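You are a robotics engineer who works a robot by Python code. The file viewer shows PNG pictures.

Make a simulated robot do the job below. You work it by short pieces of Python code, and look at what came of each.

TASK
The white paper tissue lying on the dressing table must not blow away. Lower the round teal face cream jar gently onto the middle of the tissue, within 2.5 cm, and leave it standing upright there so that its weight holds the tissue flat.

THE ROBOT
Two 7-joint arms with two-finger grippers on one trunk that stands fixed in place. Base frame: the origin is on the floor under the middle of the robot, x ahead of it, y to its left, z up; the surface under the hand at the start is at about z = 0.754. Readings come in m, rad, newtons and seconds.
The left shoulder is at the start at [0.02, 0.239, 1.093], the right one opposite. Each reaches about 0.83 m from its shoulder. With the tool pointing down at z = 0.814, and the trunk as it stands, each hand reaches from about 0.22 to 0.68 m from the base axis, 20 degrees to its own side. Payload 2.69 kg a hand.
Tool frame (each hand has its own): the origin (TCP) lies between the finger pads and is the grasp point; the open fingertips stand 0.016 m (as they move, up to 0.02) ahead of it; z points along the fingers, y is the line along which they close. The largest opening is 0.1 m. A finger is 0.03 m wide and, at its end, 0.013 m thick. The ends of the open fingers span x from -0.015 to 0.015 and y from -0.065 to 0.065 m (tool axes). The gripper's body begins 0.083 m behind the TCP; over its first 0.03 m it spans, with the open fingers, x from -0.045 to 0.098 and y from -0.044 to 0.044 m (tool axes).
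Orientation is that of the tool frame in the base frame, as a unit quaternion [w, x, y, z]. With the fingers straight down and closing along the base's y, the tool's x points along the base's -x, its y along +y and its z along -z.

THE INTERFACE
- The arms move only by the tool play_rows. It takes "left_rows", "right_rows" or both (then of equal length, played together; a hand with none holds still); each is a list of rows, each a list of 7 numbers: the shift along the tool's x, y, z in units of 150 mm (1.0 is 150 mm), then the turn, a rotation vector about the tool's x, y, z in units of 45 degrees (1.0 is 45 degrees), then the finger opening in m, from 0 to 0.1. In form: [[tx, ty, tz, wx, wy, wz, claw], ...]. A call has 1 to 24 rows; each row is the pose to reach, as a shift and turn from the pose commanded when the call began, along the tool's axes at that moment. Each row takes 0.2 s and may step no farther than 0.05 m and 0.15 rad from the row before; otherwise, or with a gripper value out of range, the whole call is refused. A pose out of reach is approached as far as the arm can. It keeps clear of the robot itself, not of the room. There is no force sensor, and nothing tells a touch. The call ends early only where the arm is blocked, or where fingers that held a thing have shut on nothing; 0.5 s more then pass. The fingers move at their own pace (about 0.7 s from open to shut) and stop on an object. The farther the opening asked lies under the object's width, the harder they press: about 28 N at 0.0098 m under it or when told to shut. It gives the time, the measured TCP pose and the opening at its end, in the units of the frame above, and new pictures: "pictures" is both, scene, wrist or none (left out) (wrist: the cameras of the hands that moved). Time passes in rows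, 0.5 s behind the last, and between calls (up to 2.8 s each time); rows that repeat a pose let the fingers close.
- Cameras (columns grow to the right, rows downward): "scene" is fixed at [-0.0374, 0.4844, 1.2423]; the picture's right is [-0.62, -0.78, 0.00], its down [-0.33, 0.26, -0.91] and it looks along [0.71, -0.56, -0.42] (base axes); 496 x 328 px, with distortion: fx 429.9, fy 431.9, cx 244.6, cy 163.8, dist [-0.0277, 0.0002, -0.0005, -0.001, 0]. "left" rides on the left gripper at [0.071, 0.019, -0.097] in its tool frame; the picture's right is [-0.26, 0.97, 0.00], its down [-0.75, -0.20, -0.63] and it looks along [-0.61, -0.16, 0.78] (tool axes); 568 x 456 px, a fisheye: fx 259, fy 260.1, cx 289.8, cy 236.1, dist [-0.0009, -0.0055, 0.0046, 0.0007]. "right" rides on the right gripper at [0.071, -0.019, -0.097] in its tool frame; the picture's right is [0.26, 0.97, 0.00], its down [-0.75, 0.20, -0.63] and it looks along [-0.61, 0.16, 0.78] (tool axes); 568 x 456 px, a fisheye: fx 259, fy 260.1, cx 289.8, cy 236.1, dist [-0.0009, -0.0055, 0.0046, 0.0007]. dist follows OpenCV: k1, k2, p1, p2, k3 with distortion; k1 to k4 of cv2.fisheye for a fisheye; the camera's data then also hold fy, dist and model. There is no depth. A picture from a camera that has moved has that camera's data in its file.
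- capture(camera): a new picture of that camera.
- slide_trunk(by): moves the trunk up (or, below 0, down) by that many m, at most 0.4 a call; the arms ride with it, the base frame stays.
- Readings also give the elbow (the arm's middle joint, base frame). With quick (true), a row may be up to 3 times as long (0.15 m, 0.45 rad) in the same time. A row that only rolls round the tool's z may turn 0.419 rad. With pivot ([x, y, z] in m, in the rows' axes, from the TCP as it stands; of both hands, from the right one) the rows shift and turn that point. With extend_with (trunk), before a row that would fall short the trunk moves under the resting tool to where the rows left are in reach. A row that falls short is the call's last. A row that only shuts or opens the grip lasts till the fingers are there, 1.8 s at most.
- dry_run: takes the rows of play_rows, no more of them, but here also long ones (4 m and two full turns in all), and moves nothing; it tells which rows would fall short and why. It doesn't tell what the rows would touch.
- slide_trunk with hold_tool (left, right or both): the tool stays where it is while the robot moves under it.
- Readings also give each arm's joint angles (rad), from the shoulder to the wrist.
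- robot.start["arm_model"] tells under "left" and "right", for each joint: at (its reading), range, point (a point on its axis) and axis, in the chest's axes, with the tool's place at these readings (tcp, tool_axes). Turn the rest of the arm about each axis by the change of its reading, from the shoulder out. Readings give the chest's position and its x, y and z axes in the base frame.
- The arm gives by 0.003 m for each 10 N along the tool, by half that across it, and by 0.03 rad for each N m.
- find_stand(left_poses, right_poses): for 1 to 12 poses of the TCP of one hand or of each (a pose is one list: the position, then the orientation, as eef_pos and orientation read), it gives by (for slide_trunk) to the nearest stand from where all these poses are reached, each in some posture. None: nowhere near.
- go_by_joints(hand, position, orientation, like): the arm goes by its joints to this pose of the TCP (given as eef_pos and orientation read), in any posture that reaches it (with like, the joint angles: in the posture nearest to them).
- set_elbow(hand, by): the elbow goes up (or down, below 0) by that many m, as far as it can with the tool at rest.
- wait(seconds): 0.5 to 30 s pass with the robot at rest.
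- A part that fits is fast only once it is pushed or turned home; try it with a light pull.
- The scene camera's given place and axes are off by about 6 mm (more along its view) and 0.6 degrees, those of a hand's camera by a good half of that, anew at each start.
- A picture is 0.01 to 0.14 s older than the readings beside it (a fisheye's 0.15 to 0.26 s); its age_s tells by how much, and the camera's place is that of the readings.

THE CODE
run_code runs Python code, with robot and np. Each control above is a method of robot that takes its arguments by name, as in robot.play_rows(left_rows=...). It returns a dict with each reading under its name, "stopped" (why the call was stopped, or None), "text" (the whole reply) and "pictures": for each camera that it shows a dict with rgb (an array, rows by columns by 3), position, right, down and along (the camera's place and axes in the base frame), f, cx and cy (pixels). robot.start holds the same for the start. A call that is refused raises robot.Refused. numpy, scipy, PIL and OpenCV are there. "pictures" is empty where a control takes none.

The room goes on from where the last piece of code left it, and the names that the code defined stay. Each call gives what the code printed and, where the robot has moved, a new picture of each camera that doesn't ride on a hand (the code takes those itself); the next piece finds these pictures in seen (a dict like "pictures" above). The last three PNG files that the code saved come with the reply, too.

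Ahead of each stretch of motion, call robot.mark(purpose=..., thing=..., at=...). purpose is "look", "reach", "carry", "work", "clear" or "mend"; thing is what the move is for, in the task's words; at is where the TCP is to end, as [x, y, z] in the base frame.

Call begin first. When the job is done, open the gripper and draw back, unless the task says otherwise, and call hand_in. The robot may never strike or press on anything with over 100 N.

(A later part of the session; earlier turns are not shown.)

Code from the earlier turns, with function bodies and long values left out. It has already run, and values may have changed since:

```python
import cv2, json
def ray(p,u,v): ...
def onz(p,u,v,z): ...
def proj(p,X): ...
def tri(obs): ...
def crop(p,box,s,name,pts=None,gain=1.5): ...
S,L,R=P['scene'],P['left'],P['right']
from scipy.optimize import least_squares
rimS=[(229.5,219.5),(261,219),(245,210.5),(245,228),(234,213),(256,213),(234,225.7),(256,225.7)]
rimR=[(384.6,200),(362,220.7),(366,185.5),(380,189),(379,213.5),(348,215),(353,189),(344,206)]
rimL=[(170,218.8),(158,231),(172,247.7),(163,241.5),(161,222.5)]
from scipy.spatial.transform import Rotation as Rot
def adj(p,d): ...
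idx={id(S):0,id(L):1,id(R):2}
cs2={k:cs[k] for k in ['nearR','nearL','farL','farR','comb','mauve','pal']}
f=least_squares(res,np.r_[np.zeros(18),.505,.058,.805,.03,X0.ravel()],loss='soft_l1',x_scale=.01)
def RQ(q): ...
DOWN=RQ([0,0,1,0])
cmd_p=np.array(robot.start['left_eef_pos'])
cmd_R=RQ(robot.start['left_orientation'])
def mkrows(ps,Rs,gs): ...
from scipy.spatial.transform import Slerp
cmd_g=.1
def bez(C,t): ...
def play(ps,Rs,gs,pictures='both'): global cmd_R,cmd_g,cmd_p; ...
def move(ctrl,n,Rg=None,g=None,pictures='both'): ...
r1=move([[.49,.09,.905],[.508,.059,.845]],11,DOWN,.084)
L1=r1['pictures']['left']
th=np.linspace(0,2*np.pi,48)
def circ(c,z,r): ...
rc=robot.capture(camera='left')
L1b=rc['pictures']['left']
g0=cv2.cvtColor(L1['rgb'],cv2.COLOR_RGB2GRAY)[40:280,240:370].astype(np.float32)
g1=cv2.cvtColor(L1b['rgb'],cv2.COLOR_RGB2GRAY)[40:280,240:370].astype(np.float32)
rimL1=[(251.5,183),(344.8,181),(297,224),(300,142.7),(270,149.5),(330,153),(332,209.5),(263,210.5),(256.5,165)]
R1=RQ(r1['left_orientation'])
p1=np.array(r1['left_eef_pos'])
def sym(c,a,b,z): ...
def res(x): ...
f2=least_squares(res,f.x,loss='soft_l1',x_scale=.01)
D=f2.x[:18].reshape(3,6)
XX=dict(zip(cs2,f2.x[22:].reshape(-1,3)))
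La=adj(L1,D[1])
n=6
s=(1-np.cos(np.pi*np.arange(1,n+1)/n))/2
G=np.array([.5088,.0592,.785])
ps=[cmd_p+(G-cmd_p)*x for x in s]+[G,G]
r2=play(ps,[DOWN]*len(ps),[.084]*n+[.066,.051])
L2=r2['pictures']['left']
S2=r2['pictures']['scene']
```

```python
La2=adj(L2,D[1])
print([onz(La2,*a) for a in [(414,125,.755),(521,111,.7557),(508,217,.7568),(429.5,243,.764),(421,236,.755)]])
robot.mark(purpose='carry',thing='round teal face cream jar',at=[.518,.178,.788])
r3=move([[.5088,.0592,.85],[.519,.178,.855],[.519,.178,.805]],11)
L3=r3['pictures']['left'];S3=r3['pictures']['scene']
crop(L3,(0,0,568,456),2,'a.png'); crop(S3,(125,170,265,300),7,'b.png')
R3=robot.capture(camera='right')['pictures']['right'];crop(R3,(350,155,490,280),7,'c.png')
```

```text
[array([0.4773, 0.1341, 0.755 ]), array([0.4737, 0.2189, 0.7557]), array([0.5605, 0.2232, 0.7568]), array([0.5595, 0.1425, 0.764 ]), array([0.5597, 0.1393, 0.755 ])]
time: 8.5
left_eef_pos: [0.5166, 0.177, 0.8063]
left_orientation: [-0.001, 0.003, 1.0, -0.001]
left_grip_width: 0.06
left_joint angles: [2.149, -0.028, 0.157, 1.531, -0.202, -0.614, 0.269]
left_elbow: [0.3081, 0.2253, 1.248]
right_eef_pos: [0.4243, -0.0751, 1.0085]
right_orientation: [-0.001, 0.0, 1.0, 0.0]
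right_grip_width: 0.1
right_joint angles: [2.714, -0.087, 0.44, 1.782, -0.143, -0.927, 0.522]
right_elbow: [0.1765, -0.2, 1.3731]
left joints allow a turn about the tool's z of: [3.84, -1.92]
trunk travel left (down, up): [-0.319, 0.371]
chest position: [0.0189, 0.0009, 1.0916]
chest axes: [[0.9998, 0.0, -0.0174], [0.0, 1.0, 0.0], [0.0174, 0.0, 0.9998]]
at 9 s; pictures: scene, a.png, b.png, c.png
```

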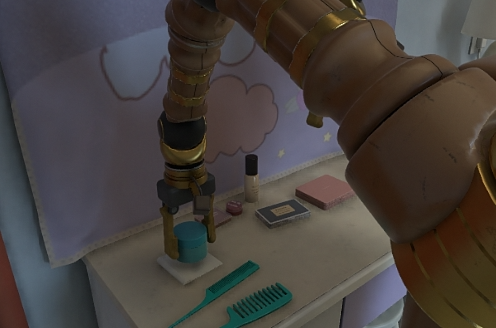

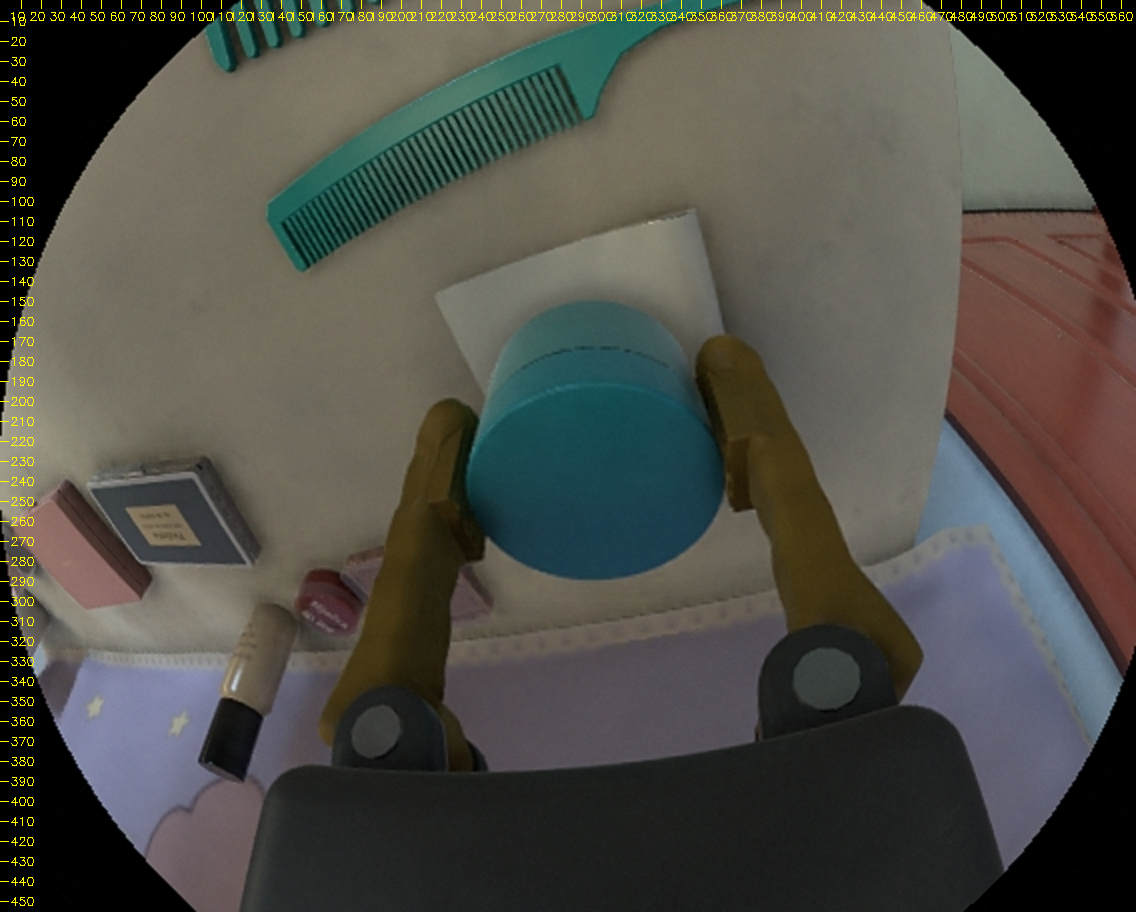

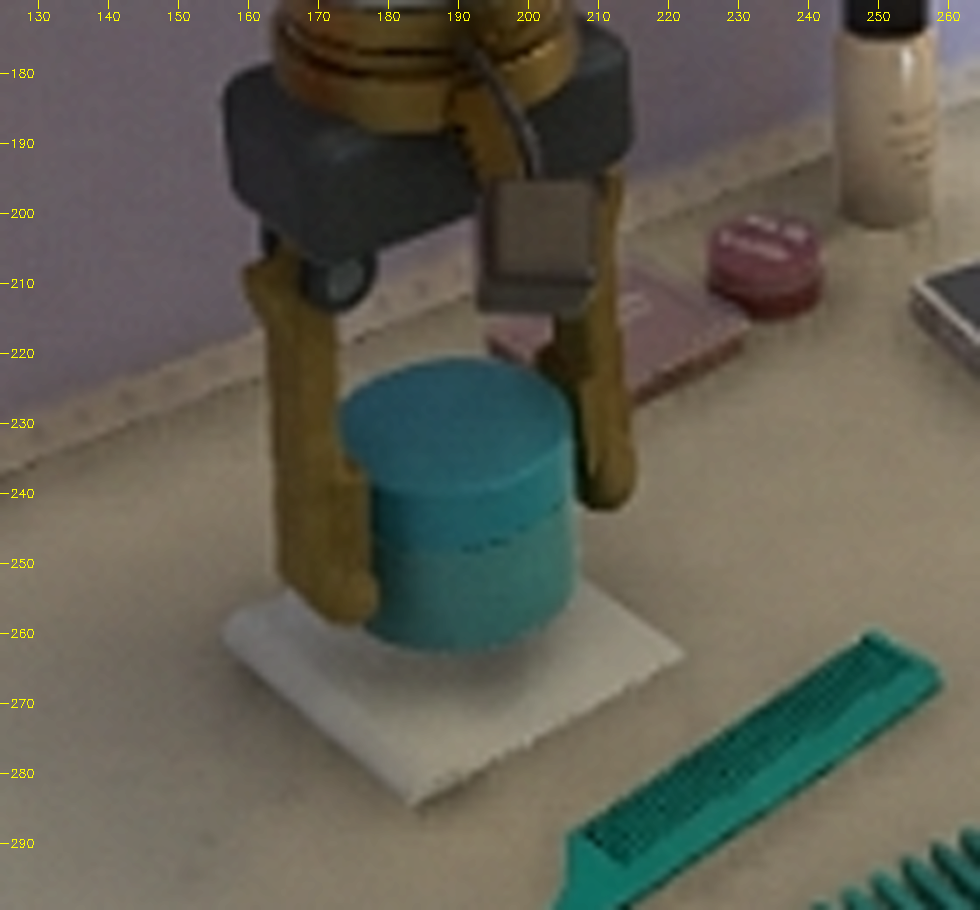

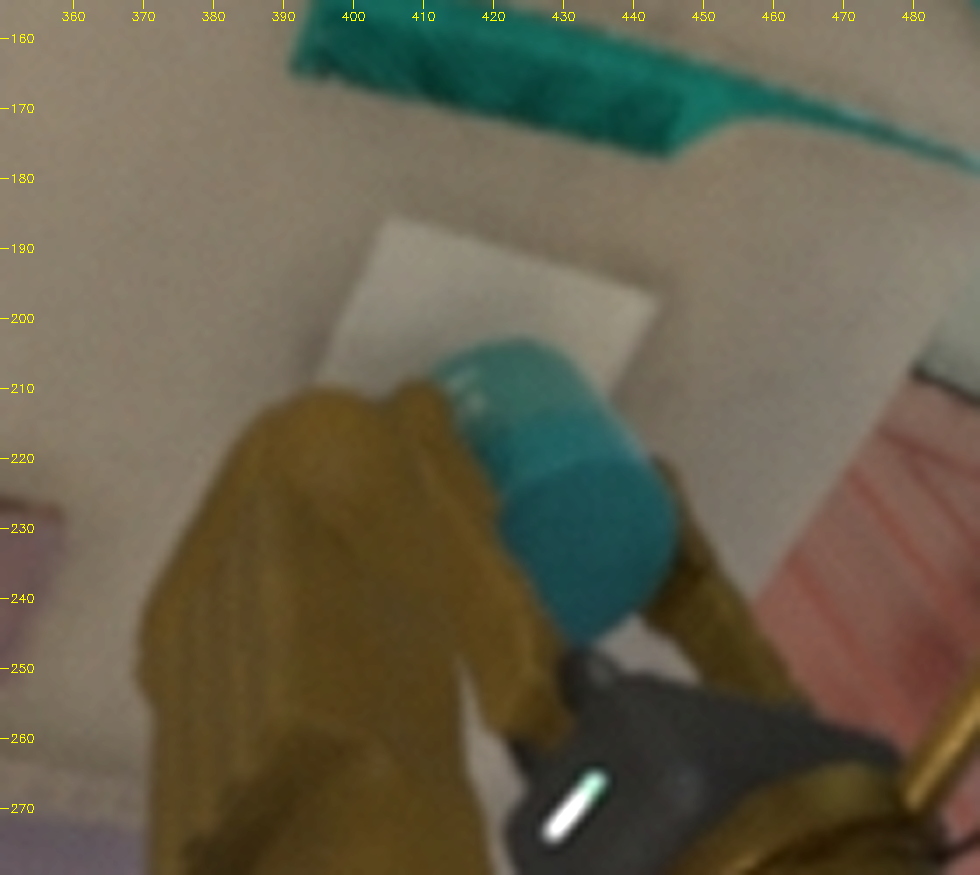

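```python
r4=move([[.5192,.1788,.7862]],8)
L4=r4['pictures']['left'];S4=r4['pictures']['scene']
crop(L4,(0,0,568,456),2,'a.png'); crop(S4,(125,170,265,300),7,'b.png')
```

```text
time: 10.3
left_eef_pos: [0.516, 0.1783, 0.7887]
left_orientation: [0.0, 0.003, 1.0, -0.001]
left_grip_width: 0.06
left_joint angles: [2.103, -0.033, 0.15, 1.513, -0.204, -0.585, 0.267]
left_elbow: [0.3114, 0.2231, 1.2344]
right_eef_pos: [0.4239, -0.0752, 1.0087]
right_orientation: [-0.001, 0.0, 1.0, 0.0]
right_grip_width: 0.1
right_joint angles: [2.714, -0.087, 0.44, 1.782, -0.143, -0.927, 0.522]
right_elbow: [0.1765, -0.2, 1.3731]
left joints allow a turn about the tool's z of: [3.84, -2.094]
trunk travel left (down, up): [-0.319, 0.371]
chest position: [0.0184, 0.0008, 1.0917]
chest axes: [[0.9999, 0.0, -0.0169], [0.0, 1.0, 0.0001], [0.0169, -0.0001, 0.9999]]
at 10 s; pictures: scene, a.png, b.png
```

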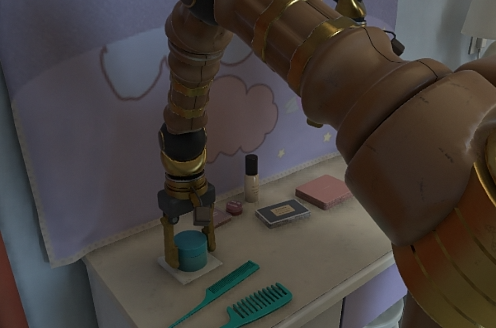

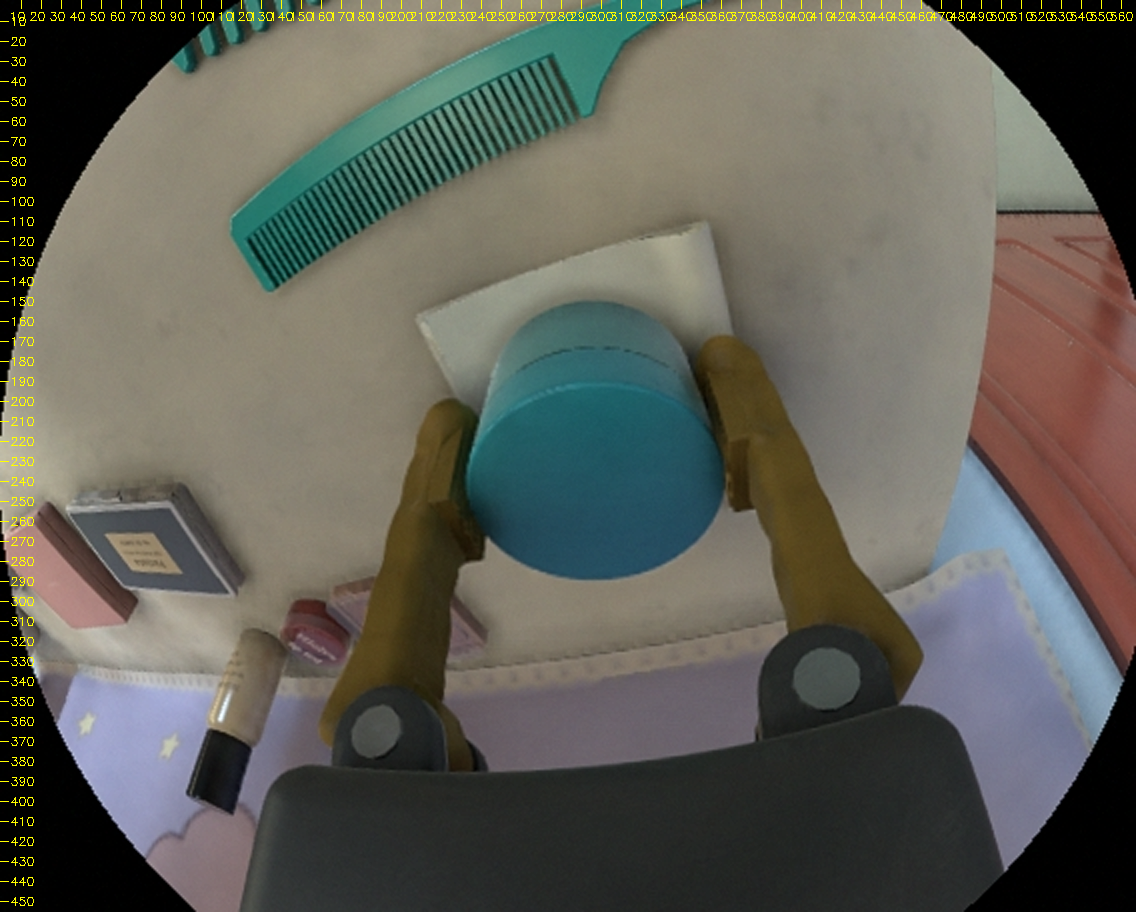

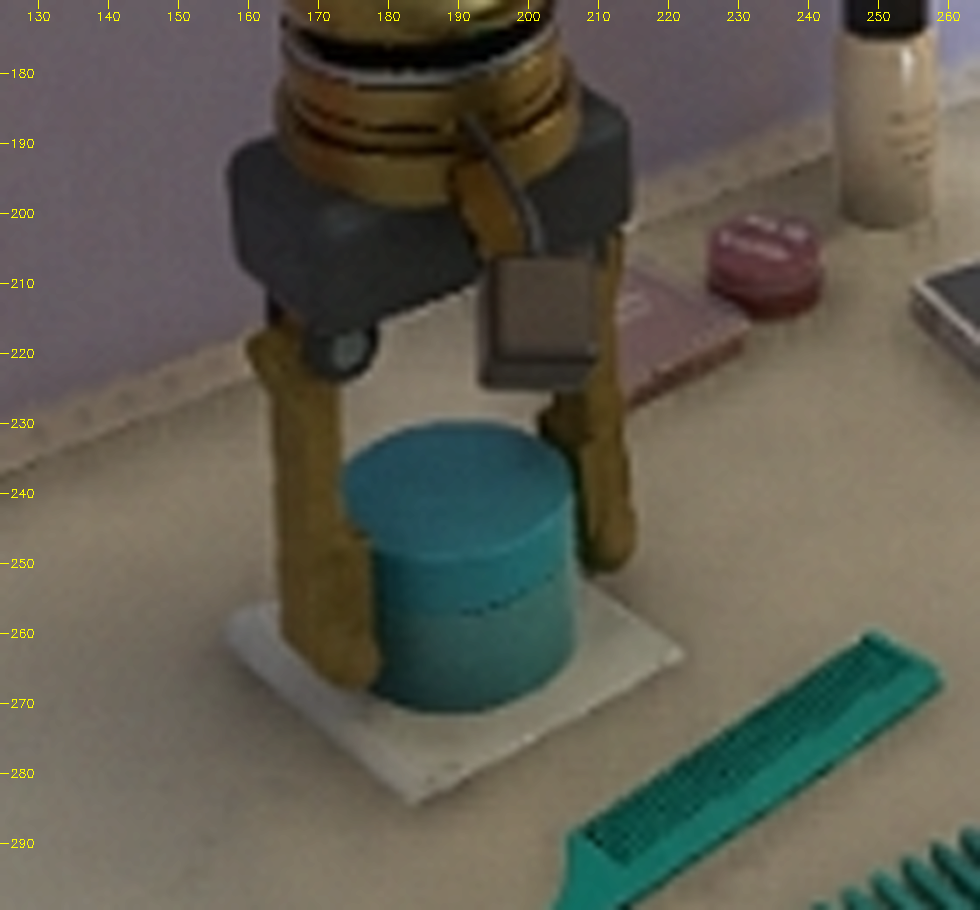

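```python
E=np.array([.48,.195,.92])
robot.mark(purpose='clear',thing='round teal face cream jar',at=E.tolist())
n=8; s=(1-np.cos(np.pi*np.arange(1,n+1)/n))/2
p0=cmd_p.copy()
ps=[p0,p0]+[bez([p0,p0+[0,0,.05],p0+[0,0,.10],E],x) for x in s]
r5=play(ps,[DOWN]*len(ps),[.066,.086]+[.086]*n)
L5=r5['pictures']['left'];S5=r5['pictures']['scene']
crop(L5,(210,70,380,220),6,'a.png'); crop(S5,(125,170,265,300),7,'b.png')
R5=robot.capture(camera='right')['pictures']['right'];crop(R5,(350,155,490,280),7,'c.png')
```

```text
time: 13.3
left_eef_pos: [0.4765, 0.1944, 0.9201]
left_orientation: [-0.001, 0.003, 1.0, -0.001]
left_grip_width: 0.0861
left_joint angles: [2.489, 0.033, 0.164, 1.758, -0.185, -0.735, 0.241]
left_elbow: [0.2377, 0.2445, 1.3309]
right_eef_pos: [0.4243, -0.0751, 1.0084]
right_orientation: [-0.001, 0.0, 1.0, 0.0]
right_grip_width: 0.1
right_joint angles: [2.714, -0.087, 0.44, 1.782, -0.143, -0.927, 0.52]
right_elbow: [0.1765, -0.2, 1.3731]
left joints allow a turn about the tool's z of: [3.84, -1.92]
trunk travel left (down, up): [-0.319, 0.371]
chest position: [0.0188, 0.0009, 1.0916]
chest axes: [[0.9999, 0.0, -0.0173], [0.0, 1.0, 0.0], [0.0173, 0.0, 0.9999]]
at 13 s; pictures: scene, a.png, b.png, c.png
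```

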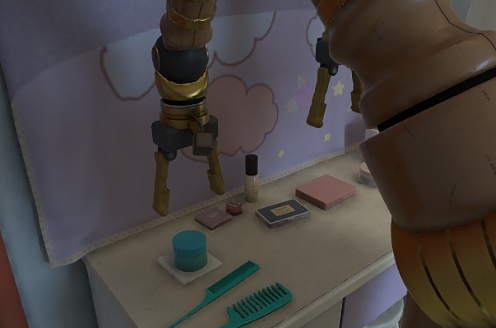

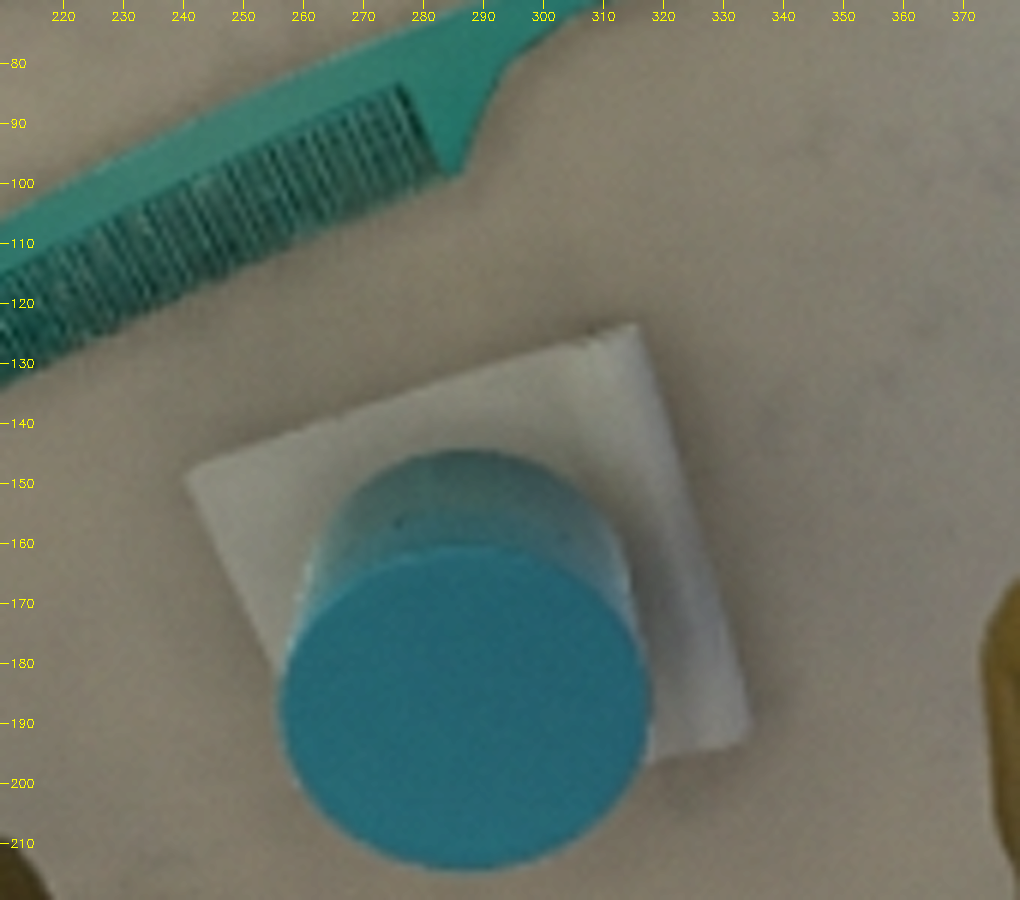

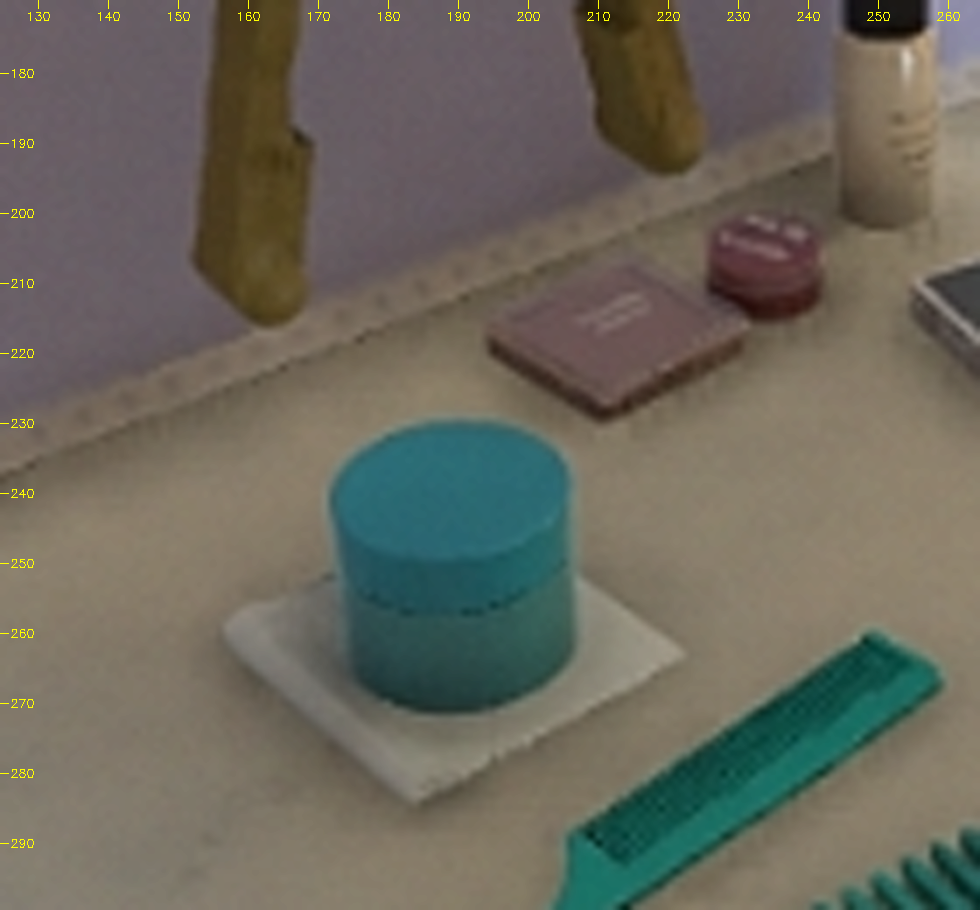

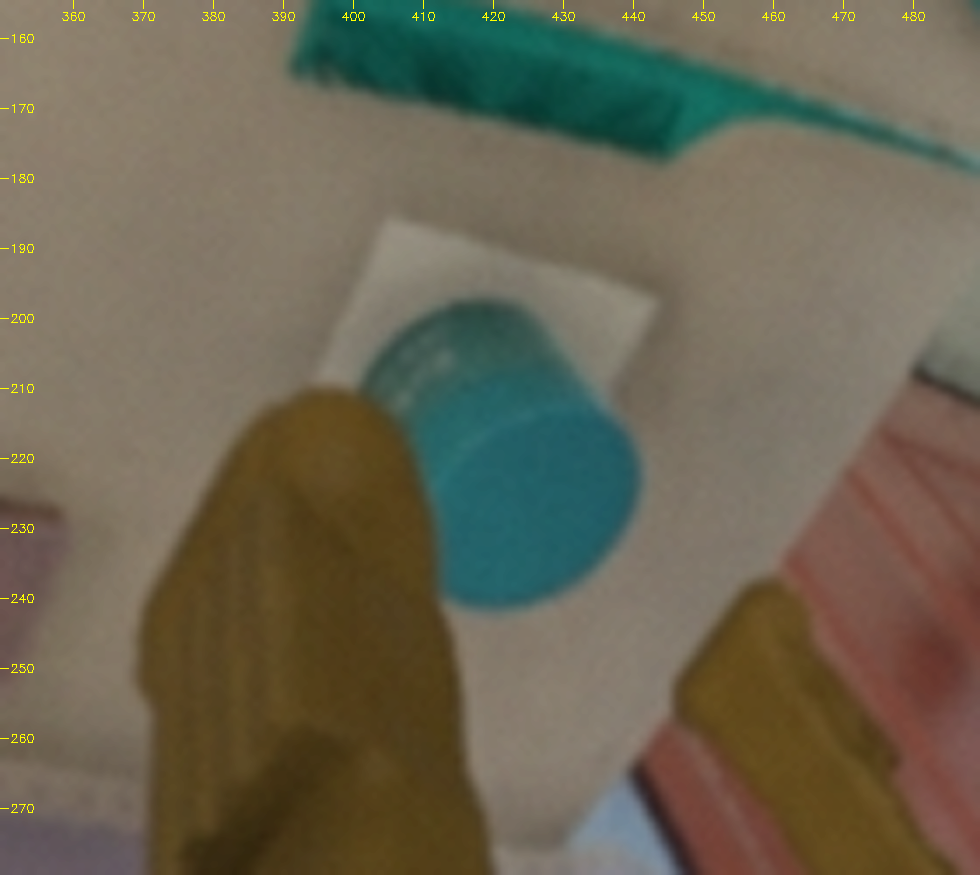

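```python
La5=adj(L5,D[1])
a=onz(La5,240.5,148.5,.756);b=onz(La5,334.5,193,.757)
X=np.array([onz(La5,u,v,.804)[:2] for u,v in [(256,188),(318,187),(287,214.7),(287,160.5),(265,168.5),(309,206.5),(265,207)]])
c=least_squares(lambda c:np.linalg.norm(X-c[:2],axis=1)-c[2],[*X.mean(0),.03]).x
print((a+b)/2,c,np.linalg.norm((a+b)[:2]/2-c[:2]))
```

```text
[0.5178 0.1793 0.7565] [0.5148 0.1778 0.0295] 0.003384948388172599
at 13 s; pictures: none, as the robot has not moved
```

Request:
hand_in()

```text
Handed in.
```

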